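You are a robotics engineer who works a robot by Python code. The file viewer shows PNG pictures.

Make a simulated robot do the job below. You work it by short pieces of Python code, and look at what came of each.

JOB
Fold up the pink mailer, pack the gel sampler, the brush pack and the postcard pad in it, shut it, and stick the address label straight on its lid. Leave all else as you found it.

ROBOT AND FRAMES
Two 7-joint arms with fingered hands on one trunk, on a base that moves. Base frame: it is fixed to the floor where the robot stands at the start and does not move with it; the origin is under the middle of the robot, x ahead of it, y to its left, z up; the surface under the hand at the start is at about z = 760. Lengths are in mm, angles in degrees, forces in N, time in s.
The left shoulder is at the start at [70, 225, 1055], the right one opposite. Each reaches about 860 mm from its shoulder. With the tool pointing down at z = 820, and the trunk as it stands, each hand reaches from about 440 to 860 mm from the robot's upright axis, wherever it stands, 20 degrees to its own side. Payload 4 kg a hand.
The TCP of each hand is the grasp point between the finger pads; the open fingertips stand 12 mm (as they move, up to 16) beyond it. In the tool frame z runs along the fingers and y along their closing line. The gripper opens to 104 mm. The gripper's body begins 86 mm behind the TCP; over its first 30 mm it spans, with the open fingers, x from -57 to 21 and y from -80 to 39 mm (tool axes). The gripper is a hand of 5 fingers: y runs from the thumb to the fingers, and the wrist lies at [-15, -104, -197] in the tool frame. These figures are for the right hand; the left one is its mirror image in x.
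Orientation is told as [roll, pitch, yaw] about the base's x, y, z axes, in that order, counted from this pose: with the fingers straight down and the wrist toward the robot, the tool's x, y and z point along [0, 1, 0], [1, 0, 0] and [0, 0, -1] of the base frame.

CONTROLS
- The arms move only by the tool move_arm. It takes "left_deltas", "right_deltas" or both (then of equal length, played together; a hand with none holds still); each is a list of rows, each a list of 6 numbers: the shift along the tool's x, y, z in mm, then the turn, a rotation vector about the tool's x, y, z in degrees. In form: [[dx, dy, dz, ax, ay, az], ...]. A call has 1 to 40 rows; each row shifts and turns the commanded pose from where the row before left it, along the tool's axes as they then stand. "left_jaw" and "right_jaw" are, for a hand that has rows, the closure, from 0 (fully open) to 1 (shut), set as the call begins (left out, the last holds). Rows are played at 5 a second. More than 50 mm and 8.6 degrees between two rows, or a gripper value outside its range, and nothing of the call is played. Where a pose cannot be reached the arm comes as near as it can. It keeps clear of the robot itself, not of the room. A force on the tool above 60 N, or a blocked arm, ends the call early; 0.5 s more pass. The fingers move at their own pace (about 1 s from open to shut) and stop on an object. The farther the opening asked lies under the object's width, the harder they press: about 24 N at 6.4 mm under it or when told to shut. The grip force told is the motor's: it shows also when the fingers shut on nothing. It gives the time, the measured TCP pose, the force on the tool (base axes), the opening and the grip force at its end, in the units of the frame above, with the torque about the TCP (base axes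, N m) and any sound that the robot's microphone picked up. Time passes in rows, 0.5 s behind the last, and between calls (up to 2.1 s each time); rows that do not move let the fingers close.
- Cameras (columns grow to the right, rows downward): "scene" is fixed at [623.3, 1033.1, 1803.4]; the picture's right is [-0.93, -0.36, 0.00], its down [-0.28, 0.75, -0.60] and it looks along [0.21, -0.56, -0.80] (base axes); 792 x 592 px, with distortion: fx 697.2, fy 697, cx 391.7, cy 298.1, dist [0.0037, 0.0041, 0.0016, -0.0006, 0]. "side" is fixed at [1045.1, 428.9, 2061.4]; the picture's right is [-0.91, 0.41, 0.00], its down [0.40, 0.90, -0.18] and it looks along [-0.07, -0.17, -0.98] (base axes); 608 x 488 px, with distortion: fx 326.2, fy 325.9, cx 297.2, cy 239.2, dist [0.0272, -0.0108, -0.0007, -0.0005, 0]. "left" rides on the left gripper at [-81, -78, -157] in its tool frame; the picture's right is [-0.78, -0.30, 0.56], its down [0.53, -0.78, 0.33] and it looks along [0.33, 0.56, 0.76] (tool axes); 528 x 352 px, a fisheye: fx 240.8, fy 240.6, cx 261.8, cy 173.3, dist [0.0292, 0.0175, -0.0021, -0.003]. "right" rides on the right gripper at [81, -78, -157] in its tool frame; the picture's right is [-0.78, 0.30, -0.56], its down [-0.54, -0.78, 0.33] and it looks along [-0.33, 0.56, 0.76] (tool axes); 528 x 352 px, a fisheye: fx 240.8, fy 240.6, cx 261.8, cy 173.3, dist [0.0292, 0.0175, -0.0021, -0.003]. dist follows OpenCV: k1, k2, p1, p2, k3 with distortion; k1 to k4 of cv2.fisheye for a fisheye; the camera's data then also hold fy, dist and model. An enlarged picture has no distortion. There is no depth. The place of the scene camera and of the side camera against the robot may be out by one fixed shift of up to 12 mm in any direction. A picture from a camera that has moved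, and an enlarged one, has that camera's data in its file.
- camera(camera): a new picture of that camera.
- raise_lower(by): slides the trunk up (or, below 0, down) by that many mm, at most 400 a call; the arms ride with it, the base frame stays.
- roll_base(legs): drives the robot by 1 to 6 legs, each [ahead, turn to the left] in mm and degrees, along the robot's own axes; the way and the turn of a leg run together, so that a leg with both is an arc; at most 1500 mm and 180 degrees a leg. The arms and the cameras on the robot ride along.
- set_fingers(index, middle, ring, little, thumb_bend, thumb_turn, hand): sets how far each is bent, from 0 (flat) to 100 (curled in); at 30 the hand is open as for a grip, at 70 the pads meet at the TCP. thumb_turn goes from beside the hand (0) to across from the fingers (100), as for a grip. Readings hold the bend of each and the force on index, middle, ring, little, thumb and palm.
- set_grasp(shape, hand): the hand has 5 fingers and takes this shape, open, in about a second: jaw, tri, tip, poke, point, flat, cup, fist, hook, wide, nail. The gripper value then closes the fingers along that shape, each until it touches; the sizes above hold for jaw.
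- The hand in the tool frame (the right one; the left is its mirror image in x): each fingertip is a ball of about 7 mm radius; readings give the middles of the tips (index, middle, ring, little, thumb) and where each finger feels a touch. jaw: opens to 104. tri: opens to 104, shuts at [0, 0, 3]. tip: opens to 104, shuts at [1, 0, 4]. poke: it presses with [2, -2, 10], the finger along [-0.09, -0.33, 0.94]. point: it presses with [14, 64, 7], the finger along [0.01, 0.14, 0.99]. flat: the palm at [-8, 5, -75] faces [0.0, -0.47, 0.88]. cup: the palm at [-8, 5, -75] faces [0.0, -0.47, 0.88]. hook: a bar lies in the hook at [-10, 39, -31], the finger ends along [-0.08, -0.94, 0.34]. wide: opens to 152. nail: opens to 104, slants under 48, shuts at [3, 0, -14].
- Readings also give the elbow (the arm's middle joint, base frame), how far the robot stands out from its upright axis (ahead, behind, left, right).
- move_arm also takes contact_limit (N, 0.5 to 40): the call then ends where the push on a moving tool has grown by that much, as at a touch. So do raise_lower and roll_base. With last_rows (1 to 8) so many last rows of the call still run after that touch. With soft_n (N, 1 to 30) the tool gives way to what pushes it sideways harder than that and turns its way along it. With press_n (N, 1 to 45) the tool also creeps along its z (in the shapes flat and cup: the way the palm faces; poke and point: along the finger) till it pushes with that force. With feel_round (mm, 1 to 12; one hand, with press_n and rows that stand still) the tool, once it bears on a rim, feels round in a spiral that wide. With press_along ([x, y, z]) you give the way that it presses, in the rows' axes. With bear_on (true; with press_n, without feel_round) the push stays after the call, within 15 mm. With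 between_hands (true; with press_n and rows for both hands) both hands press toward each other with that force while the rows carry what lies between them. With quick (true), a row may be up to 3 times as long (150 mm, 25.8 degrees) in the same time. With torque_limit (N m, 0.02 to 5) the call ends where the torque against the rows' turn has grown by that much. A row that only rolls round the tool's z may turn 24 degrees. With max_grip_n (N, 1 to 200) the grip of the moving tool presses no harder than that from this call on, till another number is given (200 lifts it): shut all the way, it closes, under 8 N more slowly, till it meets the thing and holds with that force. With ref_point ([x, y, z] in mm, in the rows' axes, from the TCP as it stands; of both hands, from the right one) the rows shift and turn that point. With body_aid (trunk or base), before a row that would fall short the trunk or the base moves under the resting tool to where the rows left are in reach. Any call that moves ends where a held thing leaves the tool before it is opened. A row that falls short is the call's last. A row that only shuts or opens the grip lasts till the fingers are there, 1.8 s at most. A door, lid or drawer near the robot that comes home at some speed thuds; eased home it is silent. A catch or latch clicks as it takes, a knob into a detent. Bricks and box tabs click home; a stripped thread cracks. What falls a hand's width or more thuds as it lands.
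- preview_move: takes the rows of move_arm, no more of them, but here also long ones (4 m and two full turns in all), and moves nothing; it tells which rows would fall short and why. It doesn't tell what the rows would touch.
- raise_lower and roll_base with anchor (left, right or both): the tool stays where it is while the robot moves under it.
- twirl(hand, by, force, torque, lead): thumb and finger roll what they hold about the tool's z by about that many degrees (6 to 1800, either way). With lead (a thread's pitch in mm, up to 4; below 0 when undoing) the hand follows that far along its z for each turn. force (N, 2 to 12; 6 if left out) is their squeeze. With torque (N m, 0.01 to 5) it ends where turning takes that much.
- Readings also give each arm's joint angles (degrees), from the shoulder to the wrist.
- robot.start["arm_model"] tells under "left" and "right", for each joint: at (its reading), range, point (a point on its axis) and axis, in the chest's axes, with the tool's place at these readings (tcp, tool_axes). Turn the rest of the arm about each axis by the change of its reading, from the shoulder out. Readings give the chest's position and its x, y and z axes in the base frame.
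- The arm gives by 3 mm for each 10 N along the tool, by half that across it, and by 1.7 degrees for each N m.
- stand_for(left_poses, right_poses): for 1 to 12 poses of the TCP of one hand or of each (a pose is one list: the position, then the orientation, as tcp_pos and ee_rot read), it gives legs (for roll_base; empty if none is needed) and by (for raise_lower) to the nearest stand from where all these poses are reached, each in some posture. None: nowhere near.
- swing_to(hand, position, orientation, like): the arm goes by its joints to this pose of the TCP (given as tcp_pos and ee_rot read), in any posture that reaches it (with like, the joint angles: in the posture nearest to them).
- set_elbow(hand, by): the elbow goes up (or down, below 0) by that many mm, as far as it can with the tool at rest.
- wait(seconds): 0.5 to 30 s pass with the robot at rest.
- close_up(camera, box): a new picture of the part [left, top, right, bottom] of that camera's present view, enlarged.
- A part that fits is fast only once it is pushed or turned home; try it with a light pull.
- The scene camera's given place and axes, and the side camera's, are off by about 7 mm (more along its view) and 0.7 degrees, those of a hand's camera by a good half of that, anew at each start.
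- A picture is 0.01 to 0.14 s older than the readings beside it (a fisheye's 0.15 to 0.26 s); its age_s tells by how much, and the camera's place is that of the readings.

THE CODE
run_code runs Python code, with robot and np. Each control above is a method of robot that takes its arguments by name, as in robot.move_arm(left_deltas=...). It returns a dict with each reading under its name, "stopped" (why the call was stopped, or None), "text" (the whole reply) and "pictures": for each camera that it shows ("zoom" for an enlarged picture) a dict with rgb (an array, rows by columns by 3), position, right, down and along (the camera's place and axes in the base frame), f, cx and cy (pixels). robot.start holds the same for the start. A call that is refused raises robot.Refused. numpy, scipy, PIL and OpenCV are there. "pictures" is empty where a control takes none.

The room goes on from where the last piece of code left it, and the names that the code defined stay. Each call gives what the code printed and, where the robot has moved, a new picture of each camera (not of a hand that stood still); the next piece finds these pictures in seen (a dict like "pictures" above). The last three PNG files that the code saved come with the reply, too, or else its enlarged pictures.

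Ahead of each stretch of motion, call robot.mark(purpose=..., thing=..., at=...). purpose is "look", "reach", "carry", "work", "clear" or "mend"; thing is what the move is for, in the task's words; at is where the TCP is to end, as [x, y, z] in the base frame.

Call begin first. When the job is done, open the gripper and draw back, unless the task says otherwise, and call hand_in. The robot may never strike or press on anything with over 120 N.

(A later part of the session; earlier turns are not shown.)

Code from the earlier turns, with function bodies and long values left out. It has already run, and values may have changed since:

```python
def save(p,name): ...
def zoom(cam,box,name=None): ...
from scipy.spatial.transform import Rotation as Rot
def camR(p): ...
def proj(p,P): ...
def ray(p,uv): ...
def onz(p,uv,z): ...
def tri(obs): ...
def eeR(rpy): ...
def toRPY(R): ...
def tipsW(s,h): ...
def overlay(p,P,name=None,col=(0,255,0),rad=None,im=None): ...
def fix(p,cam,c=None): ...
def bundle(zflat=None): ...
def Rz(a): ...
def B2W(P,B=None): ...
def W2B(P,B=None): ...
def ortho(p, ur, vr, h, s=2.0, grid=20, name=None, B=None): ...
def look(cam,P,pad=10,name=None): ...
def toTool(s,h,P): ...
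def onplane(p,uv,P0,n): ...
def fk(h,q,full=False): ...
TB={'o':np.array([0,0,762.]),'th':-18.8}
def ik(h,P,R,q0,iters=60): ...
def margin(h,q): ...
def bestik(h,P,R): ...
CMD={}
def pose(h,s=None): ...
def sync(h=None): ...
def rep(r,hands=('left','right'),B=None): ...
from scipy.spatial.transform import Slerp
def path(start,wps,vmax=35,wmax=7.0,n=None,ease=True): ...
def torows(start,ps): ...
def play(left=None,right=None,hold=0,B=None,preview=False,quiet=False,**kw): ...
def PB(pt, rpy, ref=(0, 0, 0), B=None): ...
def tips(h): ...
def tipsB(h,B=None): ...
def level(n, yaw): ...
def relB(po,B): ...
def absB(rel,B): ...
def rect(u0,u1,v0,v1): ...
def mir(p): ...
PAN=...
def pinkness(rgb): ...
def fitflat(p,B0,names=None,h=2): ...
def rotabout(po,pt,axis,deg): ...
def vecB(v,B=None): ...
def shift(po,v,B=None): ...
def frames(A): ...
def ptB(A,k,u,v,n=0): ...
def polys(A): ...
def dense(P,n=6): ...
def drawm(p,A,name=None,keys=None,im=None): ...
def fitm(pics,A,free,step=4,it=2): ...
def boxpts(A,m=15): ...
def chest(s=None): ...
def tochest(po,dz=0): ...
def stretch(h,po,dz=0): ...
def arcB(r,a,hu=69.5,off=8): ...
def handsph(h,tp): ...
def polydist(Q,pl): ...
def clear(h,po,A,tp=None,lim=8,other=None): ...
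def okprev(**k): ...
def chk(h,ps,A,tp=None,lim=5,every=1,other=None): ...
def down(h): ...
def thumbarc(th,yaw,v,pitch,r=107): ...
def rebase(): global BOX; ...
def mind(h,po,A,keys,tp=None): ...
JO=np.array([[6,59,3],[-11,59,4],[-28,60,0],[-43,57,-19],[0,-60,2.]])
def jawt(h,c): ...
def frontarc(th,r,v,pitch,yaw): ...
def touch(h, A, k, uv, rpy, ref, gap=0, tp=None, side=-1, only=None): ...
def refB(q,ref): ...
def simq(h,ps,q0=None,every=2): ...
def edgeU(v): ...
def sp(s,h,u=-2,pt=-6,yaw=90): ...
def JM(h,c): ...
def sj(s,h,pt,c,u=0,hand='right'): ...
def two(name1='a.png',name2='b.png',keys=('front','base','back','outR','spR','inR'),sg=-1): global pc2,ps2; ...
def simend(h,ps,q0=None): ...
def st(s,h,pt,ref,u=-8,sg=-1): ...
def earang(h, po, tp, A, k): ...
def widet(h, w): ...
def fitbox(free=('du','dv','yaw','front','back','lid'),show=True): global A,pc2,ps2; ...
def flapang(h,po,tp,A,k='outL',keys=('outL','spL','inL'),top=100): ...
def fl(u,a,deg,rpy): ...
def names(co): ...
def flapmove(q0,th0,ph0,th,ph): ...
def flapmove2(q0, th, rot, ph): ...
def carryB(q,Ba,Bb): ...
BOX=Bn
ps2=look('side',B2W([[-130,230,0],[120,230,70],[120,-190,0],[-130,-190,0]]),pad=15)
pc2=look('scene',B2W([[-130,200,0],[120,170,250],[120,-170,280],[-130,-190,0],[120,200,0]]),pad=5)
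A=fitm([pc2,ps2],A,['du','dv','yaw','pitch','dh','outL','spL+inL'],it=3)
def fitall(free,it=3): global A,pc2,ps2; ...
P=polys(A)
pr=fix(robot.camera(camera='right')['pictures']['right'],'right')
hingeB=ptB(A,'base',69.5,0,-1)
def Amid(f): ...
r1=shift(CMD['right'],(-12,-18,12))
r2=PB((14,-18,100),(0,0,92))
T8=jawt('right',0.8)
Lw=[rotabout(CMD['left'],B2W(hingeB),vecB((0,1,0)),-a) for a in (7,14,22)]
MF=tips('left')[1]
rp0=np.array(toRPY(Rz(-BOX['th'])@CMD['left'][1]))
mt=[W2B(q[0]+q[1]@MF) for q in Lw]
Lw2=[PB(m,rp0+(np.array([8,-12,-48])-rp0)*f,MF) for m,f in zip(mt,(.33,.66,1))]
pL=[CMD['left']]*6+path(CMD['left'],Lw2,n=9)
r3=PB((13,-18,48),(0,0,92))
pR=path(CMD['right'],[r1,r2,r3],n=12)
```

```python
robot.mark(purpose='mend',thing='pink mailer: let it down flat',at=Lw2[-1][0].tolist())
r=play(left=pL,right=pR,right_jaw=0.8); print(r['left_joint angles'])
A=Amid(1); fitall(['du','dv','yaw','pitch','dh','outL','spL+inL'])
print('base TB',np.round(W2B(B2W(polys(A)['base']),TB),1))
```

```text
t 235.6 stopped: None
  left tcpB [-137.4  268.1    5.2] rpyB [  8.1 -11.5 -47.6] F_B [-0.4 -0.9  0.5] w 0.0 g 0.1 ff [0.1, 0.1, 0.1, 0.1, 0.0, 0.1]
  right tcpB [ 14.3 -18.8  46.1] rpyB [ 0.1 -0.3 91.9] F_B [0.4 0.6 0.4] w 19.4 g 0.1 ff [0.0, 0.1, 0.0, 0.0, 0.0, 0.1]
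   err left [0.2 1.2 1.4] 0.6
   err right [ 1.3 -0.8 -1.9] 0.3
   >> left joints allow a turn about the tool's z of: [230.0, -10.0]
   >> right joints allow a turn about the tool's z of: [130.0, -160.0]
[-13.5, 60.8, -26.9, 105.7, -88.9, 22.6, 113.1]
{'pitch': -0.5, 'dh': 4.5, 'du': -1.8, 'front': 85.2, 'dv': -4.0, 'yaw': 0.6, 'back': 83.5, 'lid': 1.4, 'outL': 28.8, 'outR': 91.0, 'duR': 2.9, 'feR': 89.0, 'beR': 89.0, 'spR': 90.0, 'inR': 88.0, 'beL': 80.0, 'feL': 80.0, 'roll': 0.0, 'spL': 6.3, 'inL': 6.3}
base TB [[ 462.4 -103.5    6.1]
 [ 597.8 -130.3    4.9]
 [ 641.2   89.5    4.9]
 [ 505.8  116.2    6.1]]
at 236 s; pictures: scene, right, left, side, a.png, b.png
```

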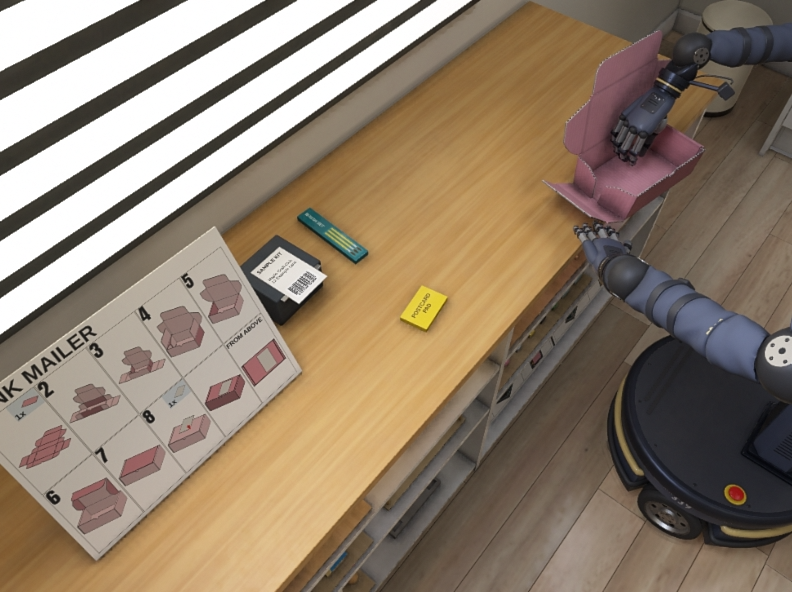

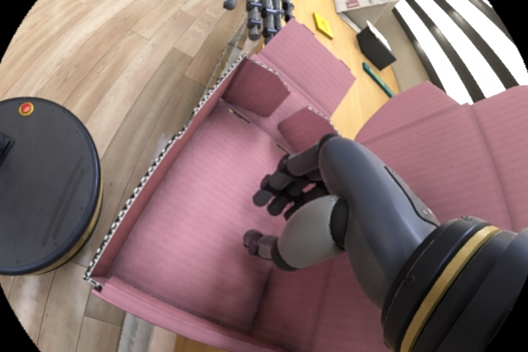

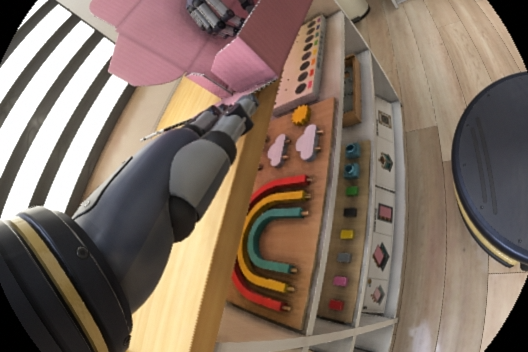

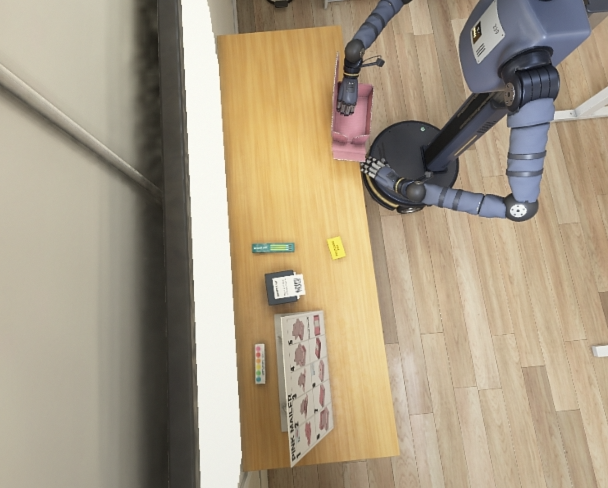

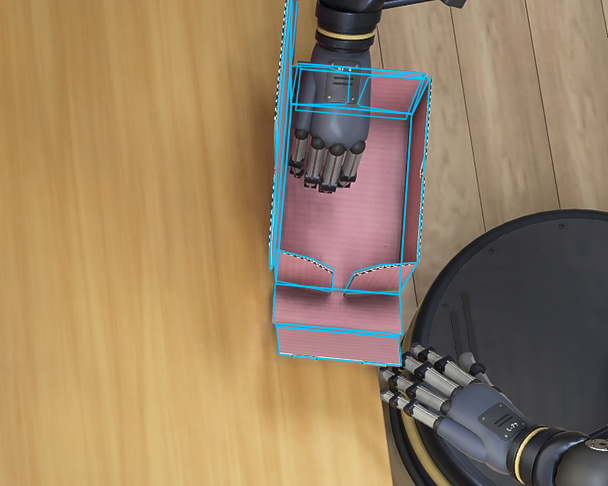

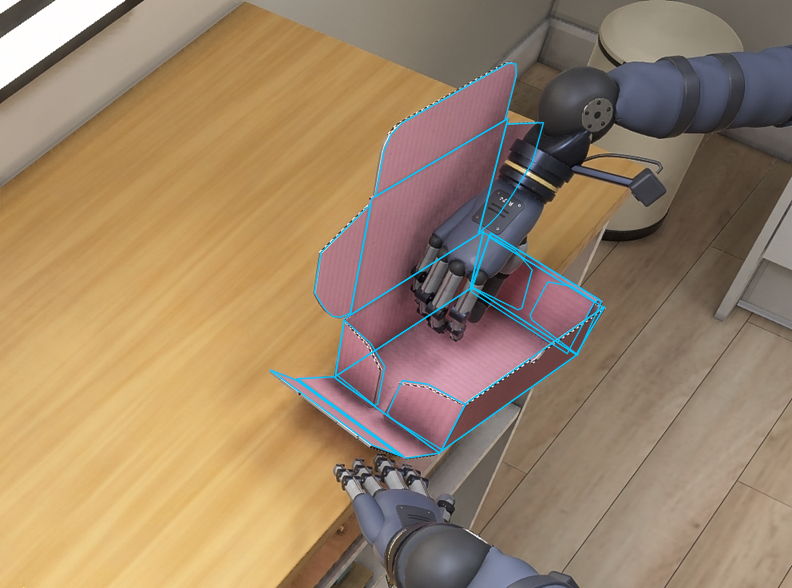

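```python
A.update(pitch=0,dh=0); fitall(['du','dv','yaw','outL','spL+inL'],it=2); rebase(); sync()
TRr=tips('right')
for rl in (8,12,16):
    Rm=Rot.from_rotvec([0,-rl,0],degrees=True).as_matrix()@eeR((0,0,92))
    for u in (14,18,22,26):
        q=PB((u,-36,24),Rm); print(rl,u,clear('right',q,A,TRr,lim=4))
print(clear('left',CMD['left'],A,JO*[-1,1,1],lim=25))
```

```text
{'pitch': 0.0, 'dh': 0.0, 'du': 0.9, 'front': 85.2, 'dv': -8.0, 'yaw': 0.9, 'back': 83.5, 'lid': 1.4, 'outL': 29.0, 'outR': 91.0, 'duR': 2.9, 'feR': 89.0, 'beR': 89.0, 'spR': 90.0, 'inR': 88.0, 'beL': 80.0, 'feL': 80.0, 'roll': 0.0, 'spL': 5.9, 'inL': 5.9}
BOX TB [553.6 -11.5   0. ] -10.83
8 14 {}
8 18 {}
8 22 {'littleT/back': 4}
8 26 {'littleT/back': 0, 'littleM/back': 1, 'littleP/back': 4, 'littleP/lid': 4, 'littleM/lid': 4}
12 14 {}
12 18 {}
12 22 {}
12 26 {'littleT/back': 1, 'littleM/back': 3}
16 14 {}
16 18 {}
16 22 {}
16 26 {'littleT/back': 3}
{'ringT/table': 18, 'middleT/table': 24}
at 236 s; pictures: a.png, b.png
```

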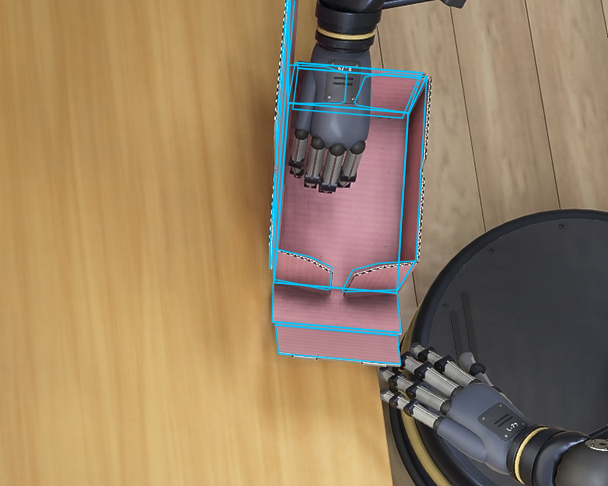

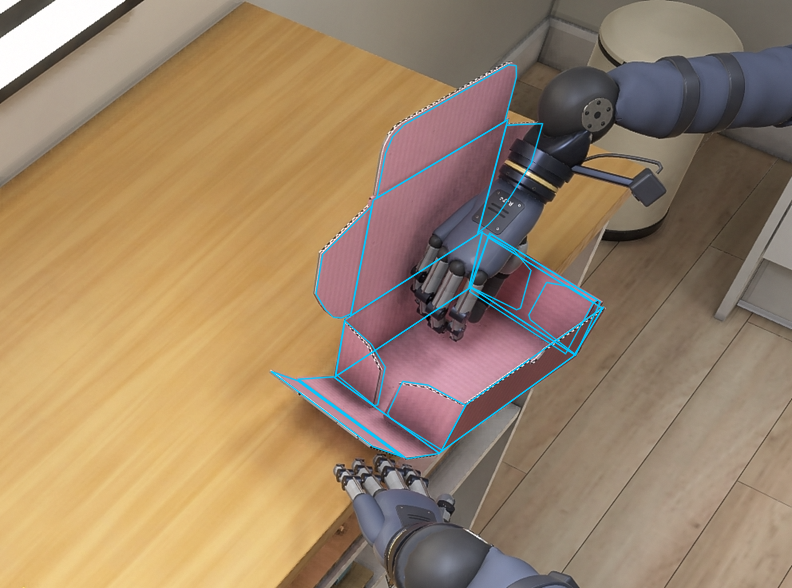

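```python
r=robot.set_grasp(shape='jaw',hand='left'); rep(r,('left',)); sync('left')
Rm=Rot.from_rotvec([0,-12,0],degrees=True).as_matrix()@eeR((0,0,92))
a1=PB((22,-34,21),Rm); a2=(a1[0]+vecB((82,0,0),TB),Rz(7)@a1[1])
pR=path(CMD['right'],[a1,a2],vmax=11,wmax=4); print(len(pR))
Bp={'o':B2W((625,-8,0),TB),'th':TB['th']-1}
JL=JM('left',0.43)
preL=PB((-4,290,66),(0,-33,-78),JL,B=Bp)
mid=(preL[0]*0.5+CMD['left'][0]*0.5+np.array([0,0,22])+vecB((0,25,0),TB),Slerp([0,1],Rot.from_matrix([CMD['left'][1],preL[1]]))(0.5).as_matrix())
pL=path(CMD['left'],[mid,preL],n=len(pR)); chk('left',pL,A,tp=jawt('left',0.43),lim=10); print(simend('left',pL),round(stretch('left',preL)))
okprev(left=pL,right=pR)
robot.mark(purpose='mend',thing='pink mailer: slide it back onto the table',at=a2[0].tolist())
r=play(left=pL,right=pR,left_jaw=0.43)
BOX=Bp; fitall(['du','dv','yaw','outL','spL+inL']); rebase()
```

```text
t 236.5 stopped: None
  left tcpB [-133.4  278.5    5.2] rpyB [  8.2 -11.5 -48.6] F_B [-0.5 -0.6 -0.3] w 100.0 g 0.1 ff [0.0, 0.0, 0.0, 0.0, 0.0, 0.0]
13
(True, 32, [29, 39, -27, 47, -61, 83, 72]) 603
t 239.6 stopped: None
  left tcpB [  0.1 332.5  52.3] rpyB [ -0.1 -33.3 -68.2] F_B [0.2 0.  0.2] w 58.1 g 0.1 ff [0.0, 0.1, 0.0, 0.0, 0.0, 0.0]
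  right tcpB [102.8 -18.7  23.2] rpyB [-11.9   0.7  98.6] F_B [-0.2 -0.4  0.4] w 19.4 g 0.2 ff [0.0, 0.0, 0.1, 0.1, 0.0, 0.0]
   err left [-0.9 -0.4  0.7] 0.3
   err right [ 0.2 -0.1  2.2] 0.4
   >> left joints allow a turn about the tool's z of: [360.0, -70.0]
   >> right joints allow a turn about the tool's z of: [110.0, -130.0]
{'pitch': 0.0, 'dh': 0.0, 'du': 1.1, 'front': 85.2, 'dv': -15.1, 'yaw': 5.6, 'back': 83.5, 'lid': 1.4, 'outL': 23.6, 'outR': 91.0, 'duR': 2.9, 'feR': 89.0, 'beR': 89.0, 'spR': 90.0, 'inR': 88.0, 'beL': 80.0, 'feL': 80.0, 'roll': 0.0, 'spL': 8.6, 'inL': 8.6}
BOX TB [625.9 -23.1   0. ] 4.59
at 240 s; pictures: scene, right, left, side, a.png, b.png
```

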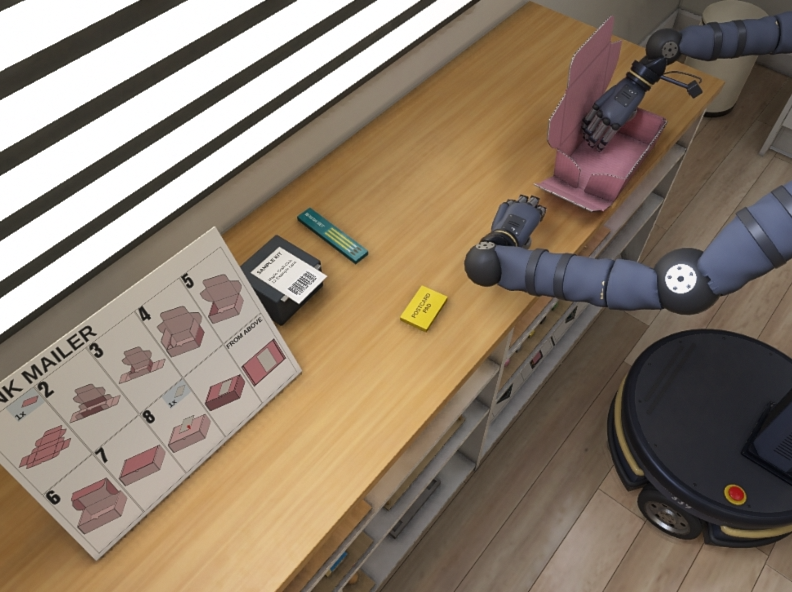

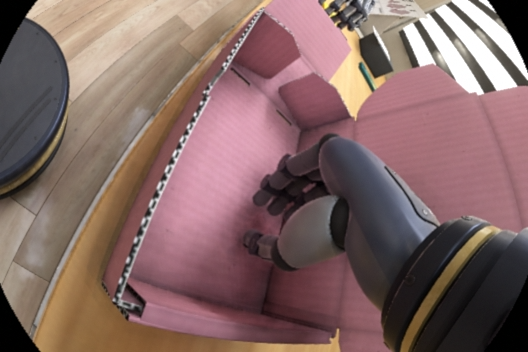

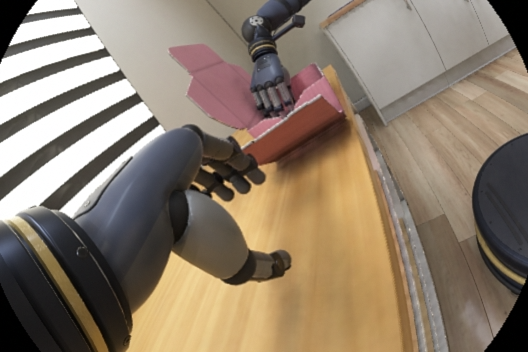

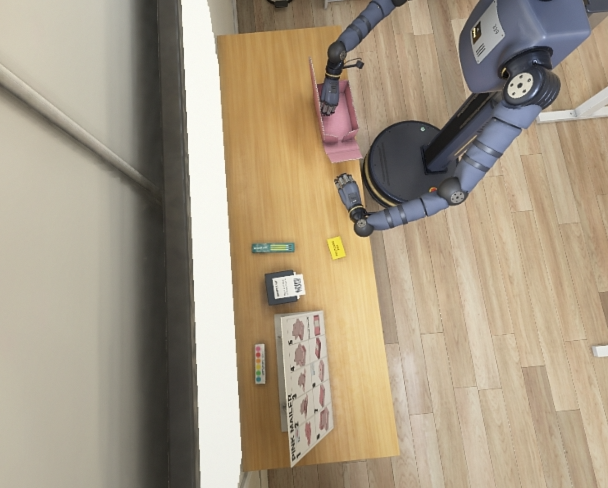

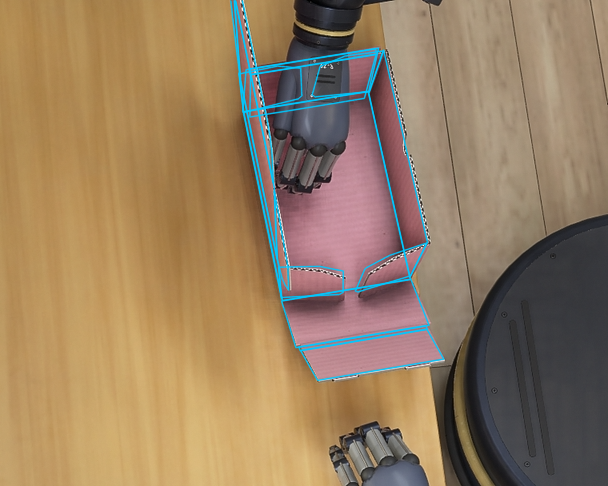

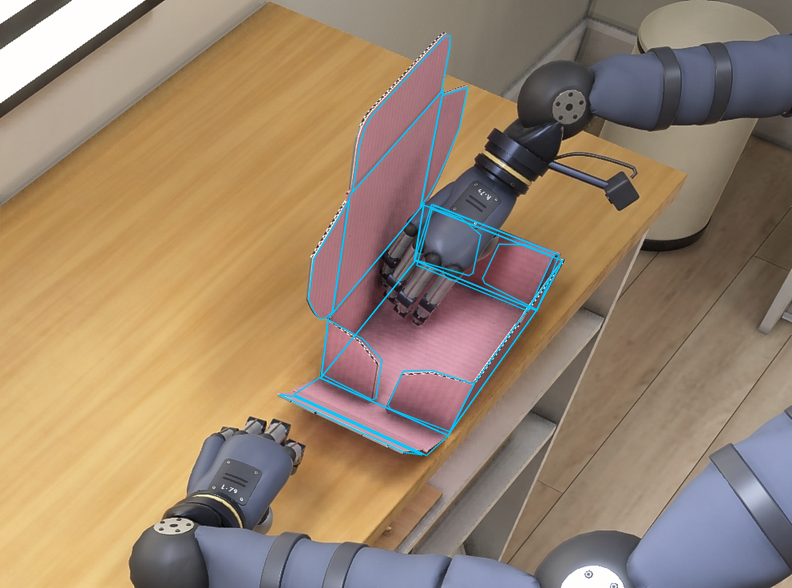

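```python
q=PB((2,-29,15.5),(0,0,90)); pR=path(CMD['right'],[q],n=5); chk('right',pR,A,lim=2)
robot.mark(purpose='work',thing='pink mailer: hold its floor down',at=q[0].tolist())
r=play(right=pR,quiet=True); sync('right')
r=play(right=[CMD['right']]*5,press_n=15,bear_on=True); print(tipsB('right'))
A.update(feL=74,beL=74)
pr=fix(robot.camera(camera='right')['pictures']['right'],'right')
prz=look('right',B2W([[-75,60,0],[75,60,0],[75,250,90],[-75,250,90],[-75,100,80]]),pad=5)
plz=look('left',B2W([[-75,100,0],[75,100,0],[75,250,90],[-75,250,90],[-75,100,100],[75,100,130]]),pad=10)
drawm(prz,A,'r.png'); drawm(plz,A,'l.png');
```

```text
>> right joints allow a turn about the tool's z of: [150.0, -60.0]
t 242.1 stopped: None
  right tcpB [  3.5 -27.9  15.3] rpyB [-0.5  0.4 90. ] F_B [-0.5 -1.  14.9] w 20.8 g 0.0 ff [2.8, 1.1, 0.1, 0.0, 10.3, 0.0]
   left_mean force [-0.06, -0.17, 0.04]
   right_mean force [-0.94, -0.82, 12.05]
   err right [ 1.1 -1.4 -2.8] 0.4
   >> right joints allow a turn about the tool's z of: [150.0, -50.0]
[[ -2.5 -11.1  10.9]
 [ 14.6 -10.3  10.9]
 [ 30.6  -9.8  15.1]
 [ 46.5  -7.3  26.7]
 [  2.6 -46.   12.4]]
at 242 s; pictures: scene, right, side, r.png, l.png
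```

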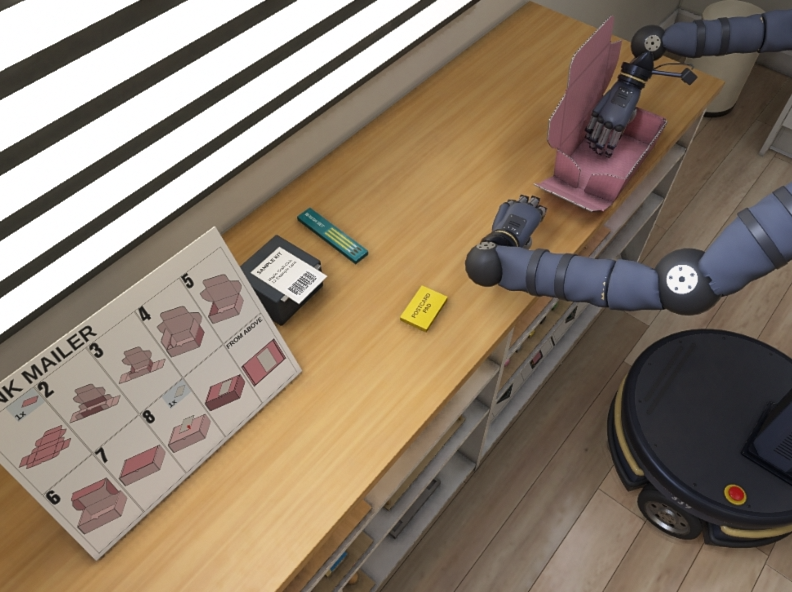

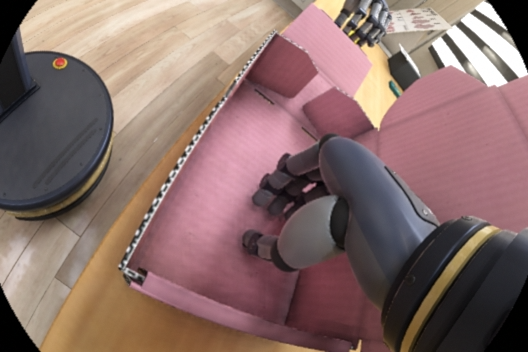

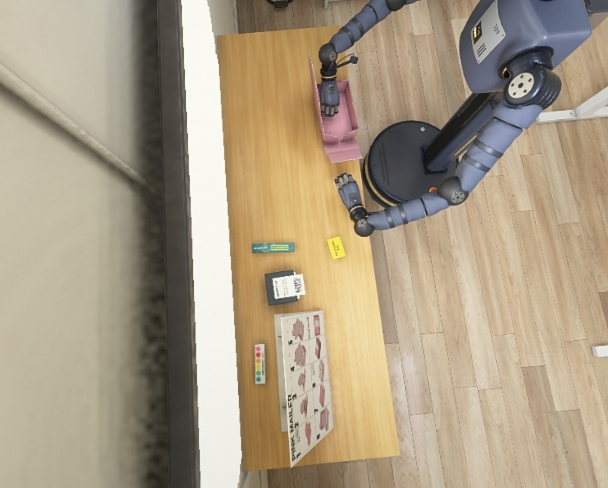

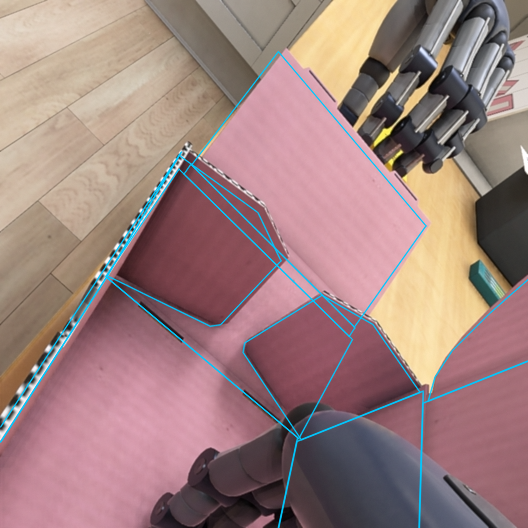

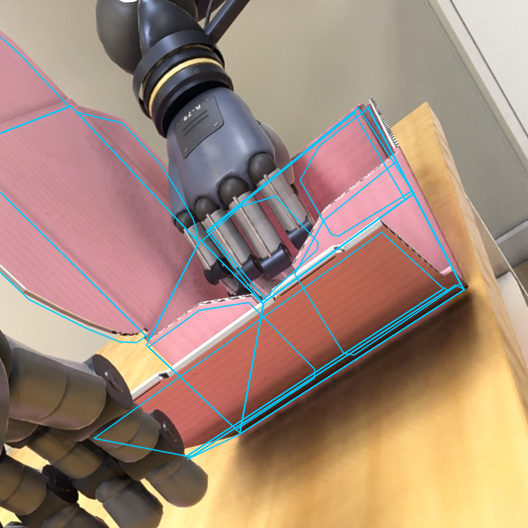

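```python
for px in [(142,302),(183,340),(244,391),(275,416)]: print(np.round(W2B(onz(prz,px,762)),1))
print('tip corner',tri([(prz,(286,47)),(plz,(383,222))]))
print('front top',tri([(prz,(189,143)),(plz,(400,147))]))
```

```text
[[-47.7 113.7   2. ]]
[[-19.5 111.6   2. ]]
[[ 25.  111.7   2. ]]
[[ 49.4 112.4   2. ]]
tip corner (array([583.3,  24.4, 843.2]), [2.1, 2.1])
front top (array([538.2, -95.9, 834.8]), [2.5, 2.5])
at 242 s; pictures: none, as the robot has not moved
```

```python
print(W2B([583.3,24.4,843.2]),W2B([538.2,-95.9,834.8]))
A['dv']=5; A['dh']=1.5; fitall(['outL','spL+inL'],it=2); A['dh']=0; rebase(); print(np.round(polys(A)['inL'],1))
T43=jawt('left',0.43); JL=JM('left',0.43); print(W2B(CMD['left'][0]+CMD['left'][1]@JL),toRPY(Rz(-BOX['th'])@CMD['left'][1]))
def sjl(v,h,pt,yw,u=-4): return PB((u,v,h),(0,pt,yw),JL)
PW=[sjl(256,62,-36,-86),sjl(232,84,-36,-88),sjl(203,104,-35,-90),sjl(168,115,-33,-90),sjl(131,116,-33,-90)]
Bt=dict(A,spL=8,inL=8)
for q in PW:
    f=flapang('left',q,T43,Bt); B=dict(Bt,outL=f[0]+1 if f else 25,feL=90,beL=90)
    print(f,round(stretch('left',q)),clear('left',q,B,T43,lim=6,other=(pose('right'),None)))
RO=[sjl(112-s,h,-33,-90) for s,h in [(20,118),(41,105),(51,88)]]
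def rollang(po,tp,th=90):
    C,rr,nm=handsph('left',tp); X=W2B(po[0]+C@po[1].T)
    for a in np.arange(180,-1,-2.):
        B=dict(A,outL=th,spL=a/2,inL=a/2); R,t=frames(B)['inL']; d=polydist((X-t)@R,PAN['inL'])-rr-1
        if d.min()<0: i=int(d.argmin()); return a+2,nm[i],np.round((X[i]-t)@R).tolist()
for q in RO:
    f=rollang(q,T43); B=dict(A,outL=90,spL=f[0]/2,inL=f[0]/2,feL=90,beL=90); print(f,np.round(W2B(q[0]+T43@q[1].T))[4],clear('left',q,B,T43,lim=8,other=(pose('right'),None)))
```

```text
[-62.5 240.   83.2] [-76.7 112.3  74.8]
{'pitch': 0.0, 'dh': 1.5, 'du': 0.0, 'front': 85.2, 'dv': 5.0, 'yaw': 0.0, 'back': 83.5, 'lid': 1.4, 'outL': 29.2, 'outR': 91.0, 'duR': 2.9, 'feR': 89.0, 'beR': 89.0, 'spR': 90.0, 'inR': 88.0, 'beL': 74.0, 'feL': 74.0, 'roll': 0.0, 'spL': 4.2, 'inL': 4.2}
BOX TB [625.5 -18.1   0. ] 4.59
[[-65.5 181.6  40.4]
 [ 66.5 181.6  40.4]
 [ 64.  237.9  83.7]
 [-62.5 237.9  83.7]]
[ 24.6 299.1  66. ] [ -0.  -33.  -83.6]
(np.float64(17.0), 'indexT', 'inL', [-12.0, 269.0, -3.0]) 585 {'indexT/inL': 2, 'middleT/inL': 3, 'ringT/inL': 5}
(np.float64(33.0), 'middleM', 'inL', [4.0, 269.0, -7.0]) 571 {'middleM/inL': 4}
(np.float64(47.0), 'middleM', 'inL', [4.0, 262.0, -8.0]) 555 {'middleM/inL': 3, 'ringM/inL': 5}
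(np.float64(62.0), 'middleM', 'inL', [4.0, 263.0, -8.0]) 536 {'middleM/inL': 3, 'indexT/inL': 4, 'middleT/inL': 4, 'ringM/inL': 5, 'ringT/inL': 5}
(np.float64(80.0), 'middleT', 'inL', [4.0, 228.0, -8.0]) 530 {'indexT/inL': 4, 'middleT/inL': 4, 'ringT/inL': 5}
(np.float64(38.0), 'middleT', [4.0, 233.0, -7.0]) [ -6. 155.  79.] {'indexT/inL': 1, 'middleT/inL': 1, 'ringT/inL': 4}
(np.float64(68.0), 'middleT', [4.0, 236.0, -7.0]) [ -7. 134.  66.] {'middleT/inL': 1, 'indexT/inL': 2, 'ringT/inL': 5}
(np.float64(90.0), 'middleT', [4.0, 239.0, -7.0]) [ -7. 124.  49.] {'indexT/inL': 1, 'middleT/inL': 1, 'thumbT/outL': 3, 'ringT/inL': 5, 'thumbT/feL': 6}
at 242 s; pictures: a.png, b.png
```

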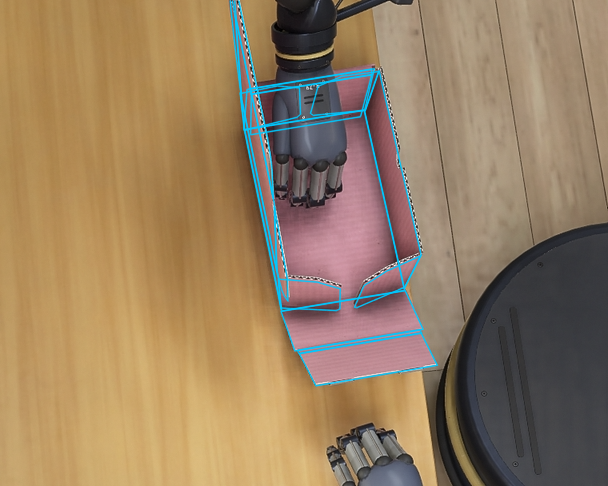

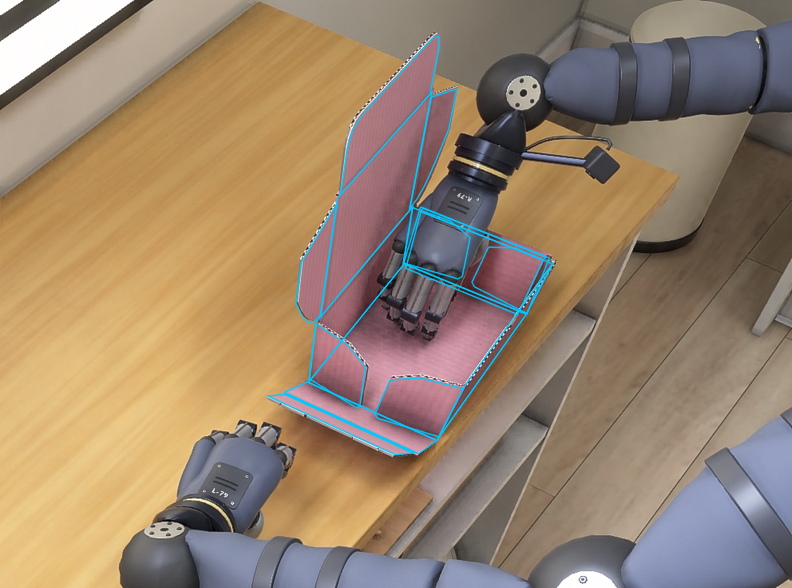

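```python
PW=[sjl(254,60,-36,-86),sjl(232,80,-36,-88),sjl(203,101,-35,-90),sjl(168,113,-33,-90),sjl(131,116,-33,-90),sjl(112,118,-33,-90)]
pL=path(CMD['left'],PW,vmax=17,wmax=5); chk('left',pL,None,tp=T43,lim=5); print(len(pL)); okprev(left=pL)
robot.mark(purpose='work',thing='pink mailer: raise the left side',at=PW[-1][0].tolist())
r=play(left=pL); print(r.get('left_touch'),tipsB('left'))
A.update(outL=88,spL=10,inL=10,feL=90,beL=90)
plz=look('left',B2W([[-85,100,0],[75,100,0],[75,130,150],[-85,130,150],[-85,60,100]]),pad=10); drawm(plz,A,'l.png',keys=('outL','spL','inL','front'))
prz=look('right',B2W([[-75,60,0],[75,60,0],[75,110,150],[-75,110,150],[-75,60,80]]),pad=5); drawm(prz,A,'r.png',keys=('outL','spL','inL','feL','beL'))
p3=look('scene',B2W([[-90,60,0],[90,60,160],[90,180,0],[-90,180,0],[-90,60,160]]),pad=3); drawm(p3,A,'z.png',keys=('outL','inL','spL','front','back'));
```

```text
15
t 246.3 stopped: None
  left tcpB [ -9.2 146.6 105.5] rpyB [  0.1 -33.5 -90.4] F_B [0.2 0.8 0.2] w 58.2 g 0.1 ff [0.9, 0.0, 0.0, 0.1, 0.0, 0.1]
   err left [-2.7  0.3  1.9] 0.6
   >> left joints allow a turn about the tool's z of: [360.0, -50.0]
[[-10.5, 39.3, 13.4], None, None, None, None] [[-15.4 113.8 122.5]
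 [  1.9 113.  122.8]
 [ 19.1 115.6 125.6]
 [ 34.1 120.8 137.5]
 [ -9.1 175.6  82.2]]
at 246 s; pictures: scene, left, side, l.png, r.png, z.png
```

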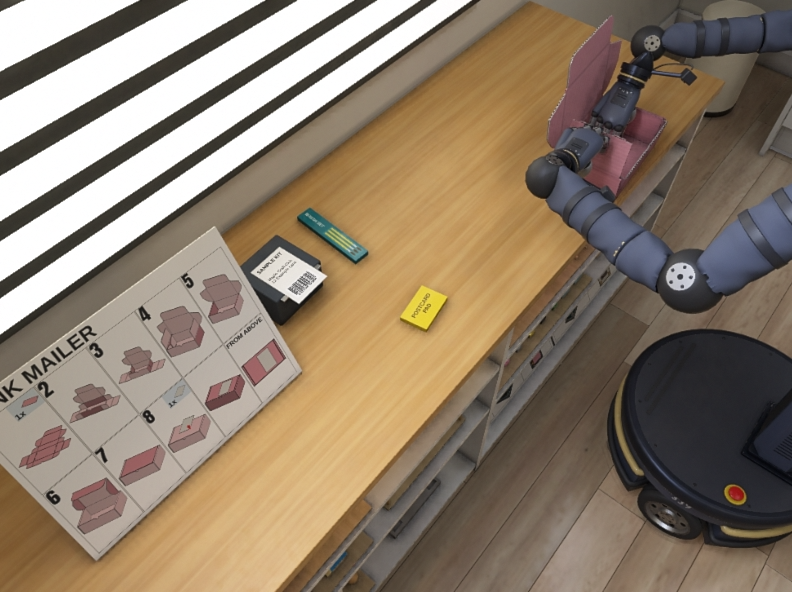

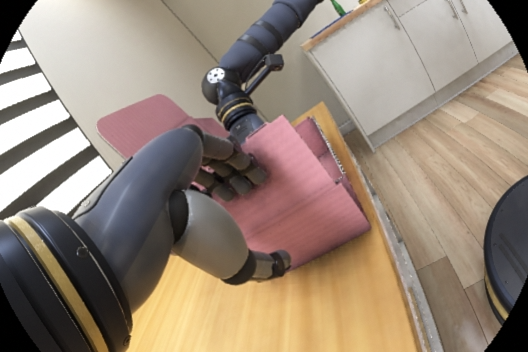

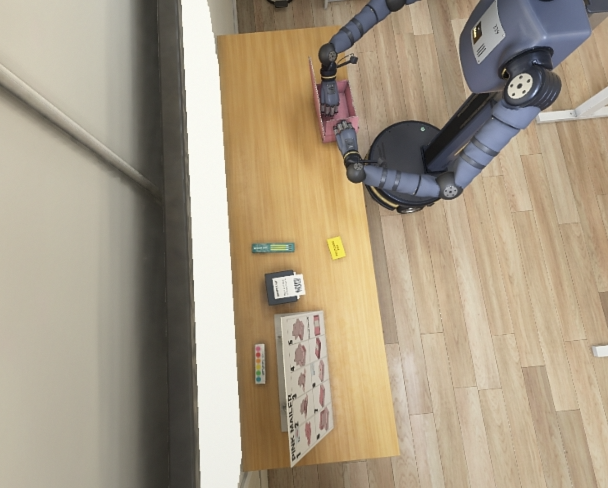

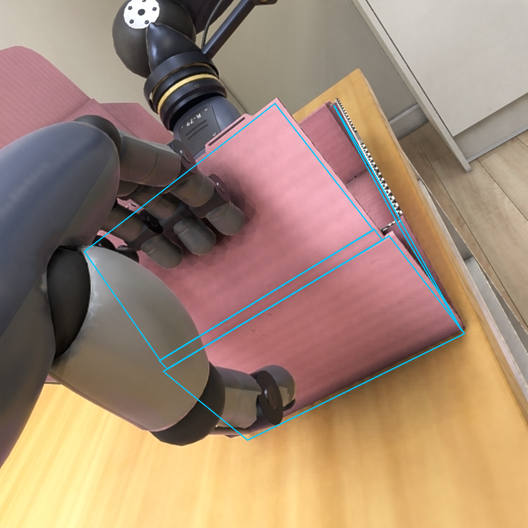

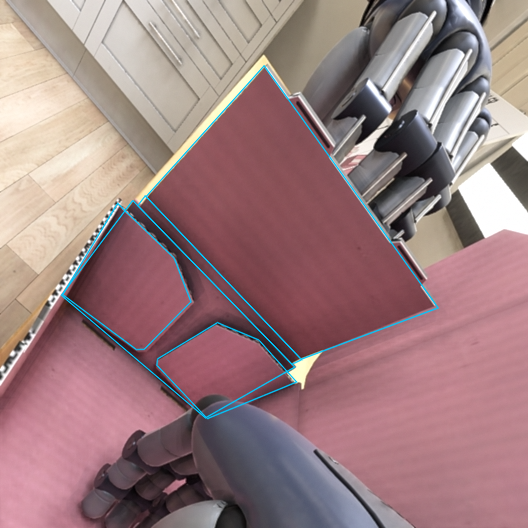

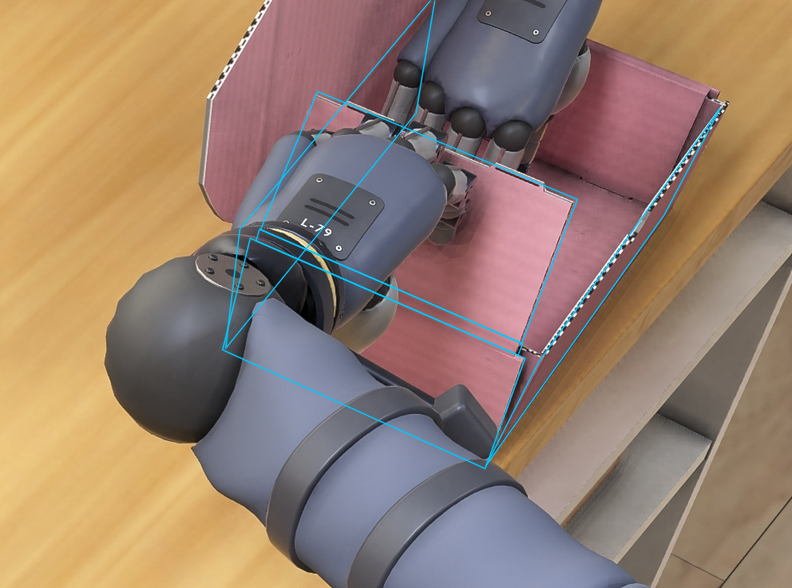

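```python
RO=[sjl(112-s,h,-33,-90,u=-3) for s,h in [(20,117),(41,104),(51,87)]]
pL=path(CMD['left'],RO,vmax=12); okprev(left=pL)
robot.mark(purpose='work',thing='pink mailer: roll the left side over',at=RO[-1][0].tolist())
r=play(left=pL); print(r.get('left_touch'),tipsB('left'))
A.update(outL=89,spL=44,inL=44)
prz=look('right',B2W([[-75,20,0],[75,20,0],[75,110,110],[-75,110,110],[-75,20,90]]),pad=5); drawm(prz,A,'r.png',keys=('outL','spL','inL'))
plz=look('left',B2W([[-85,110,0],[75,110,0],[75,110,100],[-85,110,100],[-85,30,90]]),pad=10); drawm(plz,A,'l.png',keys=('outL','spL','inL','front'))
T6=jawt('left',0.6); TH6=T6[4]
SW=[st(s,h,pt,TH6,u=-7,sg=1) for s,h,pt in [(-10,53,-30),(-12,48,-19),(-15,42,-8),(-17,37,2)]]
for q in SW:
    f=rollang(q,T6); B=dict(A,outL=90,spL=f[0]/2,inL=f[0]/2); print(f,np.round(W2B(q[0]+T6@q[1].T))[[1,4]].tolist(),clear('left',q,B,T6,lim=6,other=(pose('right'),None)))
```

```text
t 248.3 stopped: None
  left tcpB [-8.  94.7 73.2] rpyB [  0.1 -33.6 -90.4] F_B [-0.3  1.3  1.9] w 59.1 g 0.1 ff [0.1, 2.0, 0.0, 0.1, 0.1, 0.1]
   err left [-2.5 -0.6  0.6] 0.7
   >> left joints allow a turn about the tool's z of: [360.0, -40.0]
[None, [10.6, 37.0, 11.8], None, None, None] [[-14.3  61.9  90.2]
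 [  2.6  61.2  90.9]
 [ 20.2  63.8  93.4]
 [ 35.3  69.  105.2]
 [ -7.9 123.7  49.9]]
(np.float64(102.0), 'middleT', [4.0, 226.0, -7.0]) [[4.0, 72.0, 80.0], [-7.0, 122.0, 53.0]] {'thumbT/outL': 1, 'indexT/inL': 1, 'middleT/inL': 1, 'thumbT/feL': 4, 'ringT/inL': 4}
(np.float64(122.0), 'middleT', [4.0, 230.0, -7.0]) [[4.0, 70.0, 65.0], [-7.0, 124.0, 48.0]] {'indexT/inL': 1, 'middleT/inL': 1, 'thumbT/outL': 3, 'ringT/inL': 4}
(np.float64(140.0), 'middleT', [4.0, 237.0, -7.0]) [[4.0, 71.0, 48.0], [-7.0, 127.0, 42.0]] {'indexT/inL': 1, 'middleT/inL': 1, 'ringT/inL': 4}
(np.float64(152.0), 'middleT', [4.0, 245.0, -8.0]) [[4.0, 72.0, 34.0], [-7.0, 129.0, 37.0]] {'middleT/inL': 1, 'indexT/inL': 2, 'thumbM/outL': 4, 'thumbM/spL': 4, 'ringT/inL': 4, 'thenar/outL': 6, 'thenar/spL': 6}
at 248 s; pictures: scene, left, side, r.png, l.png
```

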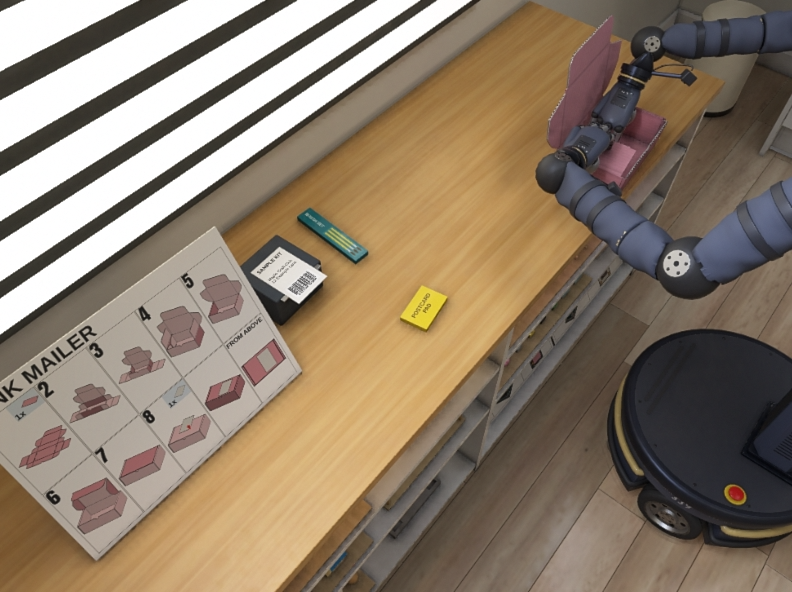

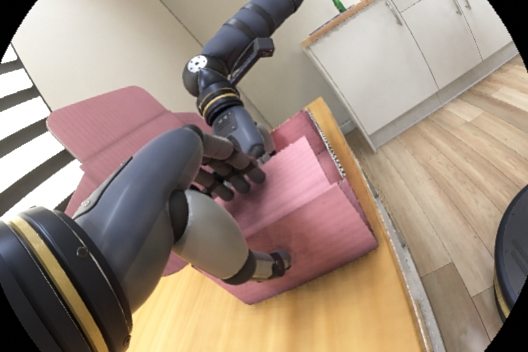

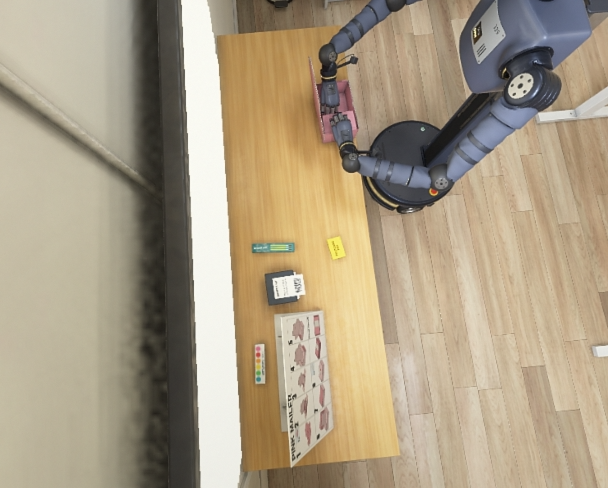

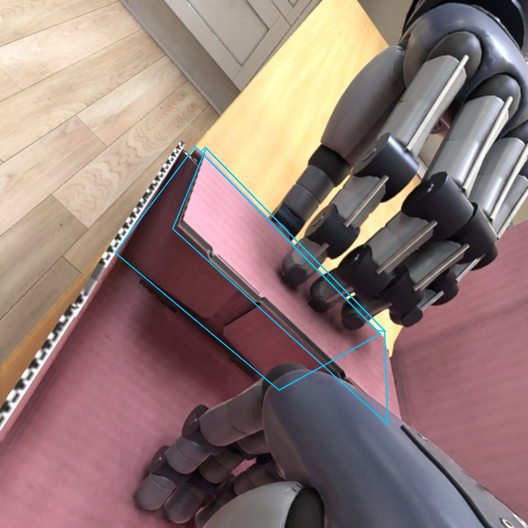

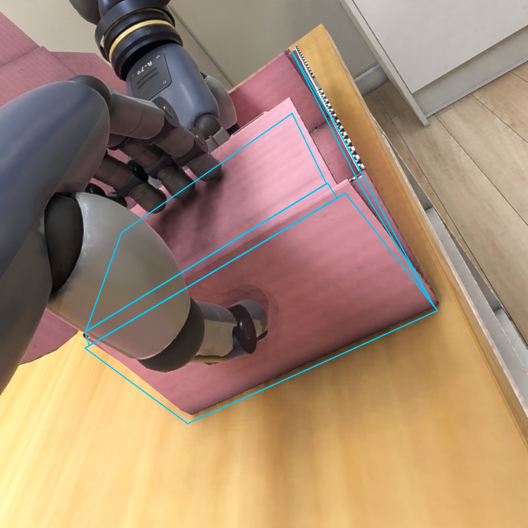

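```python
A['dv']=-2.5; rebase()
SW=[st(s,h,pt,TH6,u=-6,sg=1) for s,h,pt in [(-10,53,-30),(-12,48,-19),(-15,42,-8),(-17,37,2)]]
pL=path(CMD['left'],SW,vmax=12,wmax=4.5); print(len(pL)); okprev(left=pL)
r=play(left=pL,left_jaw=0.6); print(r.get('left_touch'),tipsB('left'))
A.update(outL=88,spL=76,inL=76)
prz=look('right',B2W([[-75,20,0],[75,20,0],[75,110,110],[-75,110,110],[-75,20,90]]),pad=5); drawm(prz,A,'r.png',keys=('outL','spL','inL'))
plz=look('left',B2W([[-85,110,0],[75,110,0],[75,110,100],[-85,110,100],[-85,30,90]]),pad=10); drawm(plz,A,'l.png',keys=('outL','spL','inL','front'));
```

```text
BOX TB [625.7 -20.6   0. ] 4.59
10
t 250.7 stopped: None
  left tcpB [-7.9 98.6 42.4] rpyB [  0.1   1.8 -90.2] F_B [-0.8 -1.3  2.9] w 37.6 g 0.0 ff [2.1, 0.0, 0.4, 0.0, 0.1, 0.0]
   err left [-1.9 -1.4  0.9] 0.3
   >> left joints allow a turn about the tool's z of: [340.0, -50.0]
[[-6.3, 21.3, 7.0], None, [26.9, 19.4, 4.1], None, None] [[-14.2  74.1  37.3]
 [  2.5  72.1  38.4]
 [ 19.5  74.4  41.5]
 [ 34.9  74.7  54. ]
 [ -8.  122.9  40.3]]
at 251 s; pictures: scene, left, side, r.png, l.png
```

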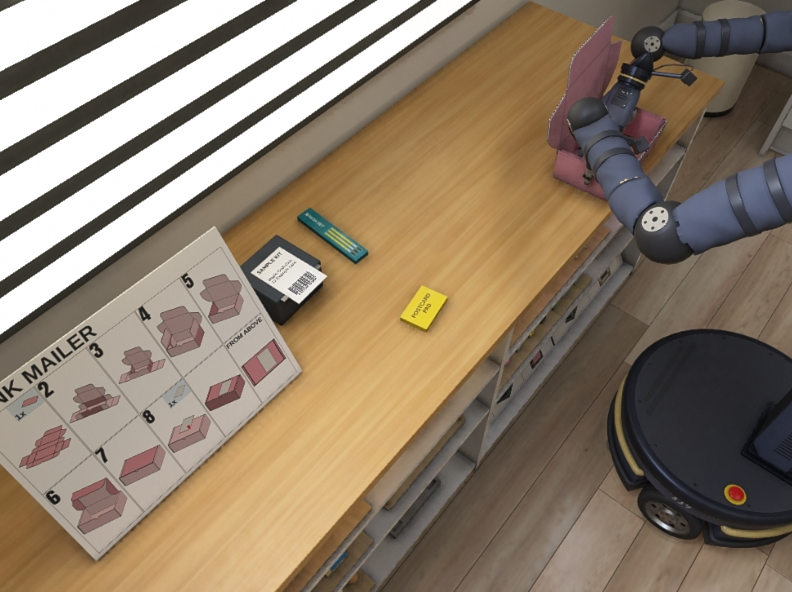

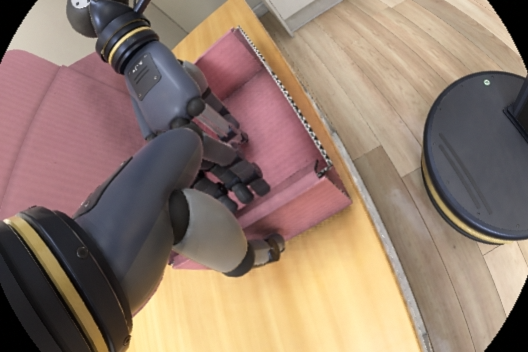

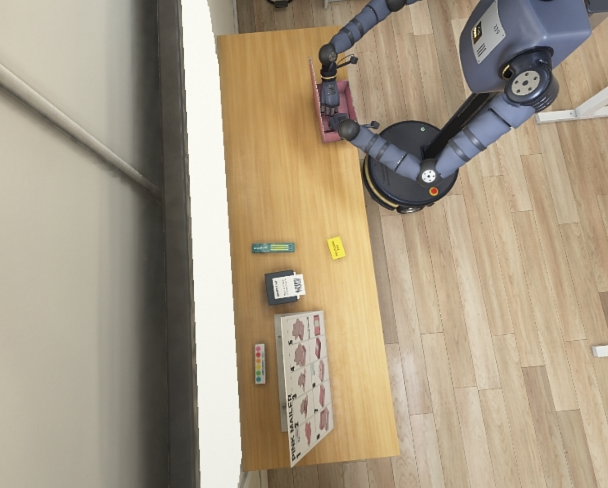

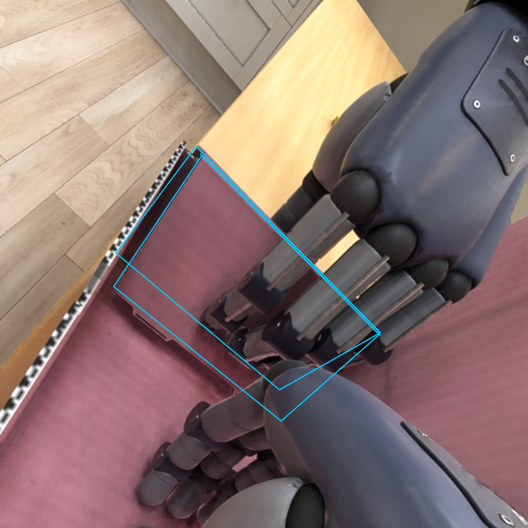

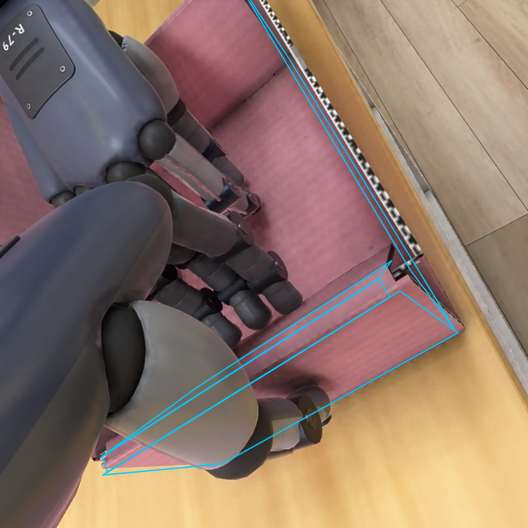

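```python
k1=PB((-6,108,32),(0,-3,-90)); k2=PB((-6,113,31),(0,-11,-90)); k3=PB((-6,110.5,31),(0,0,-90))
pL=path(CMD['left'],[k1,k2],n=7); okprev(left=pL)
robot.mark(purpose='work',thing='pink mailer: pinch the left tabs into their slots',at=k3[0].tolist())
r=play(left=pL,left_jaw=1.0,max_grip_n=200,hold=1); print(r.get('left_touch'),tipsB('left'))
prz=look('right',B2W([[-70,85,0],[70,85,0],[70,112,30],[-70,112,30]]),pad=5,name='r.png')
plz=look('left',B2W([[-85,110,0],[75,110,0],[75,110,100],[-85,110,100],[-85,30,90]]),pad=10,name='l.png')
```

```text
t 252.8 stopped: None
  left tcpB [ -8.7 110.5  32.5] rpyB [  0.1 -11.4 -90.3] F_B [-0.8 -3.1  1.4] w 28.3 g 3.5 ff [0.0, 0.1, 1.3, 1.6, 0.2, 0.1]
   err left [-2.7 -2.5  1.5] 0.5
   >> left joints allow a turn about the tool's z of: [270.0, -40.0]
[None, None, [28.0, 19.6, 1.6], [41.6, 18.9, -10.9], None] [[-14.6  82.6  33.6]
 [  2.   82.3  35.6]
 [ 19.   85.1  36.6]
 [ 33.6  90.5  49.3]
 [ -8.5 120.7  27.6]]
at 253 s; pictures: scene, left, side, r.png, l.png
```

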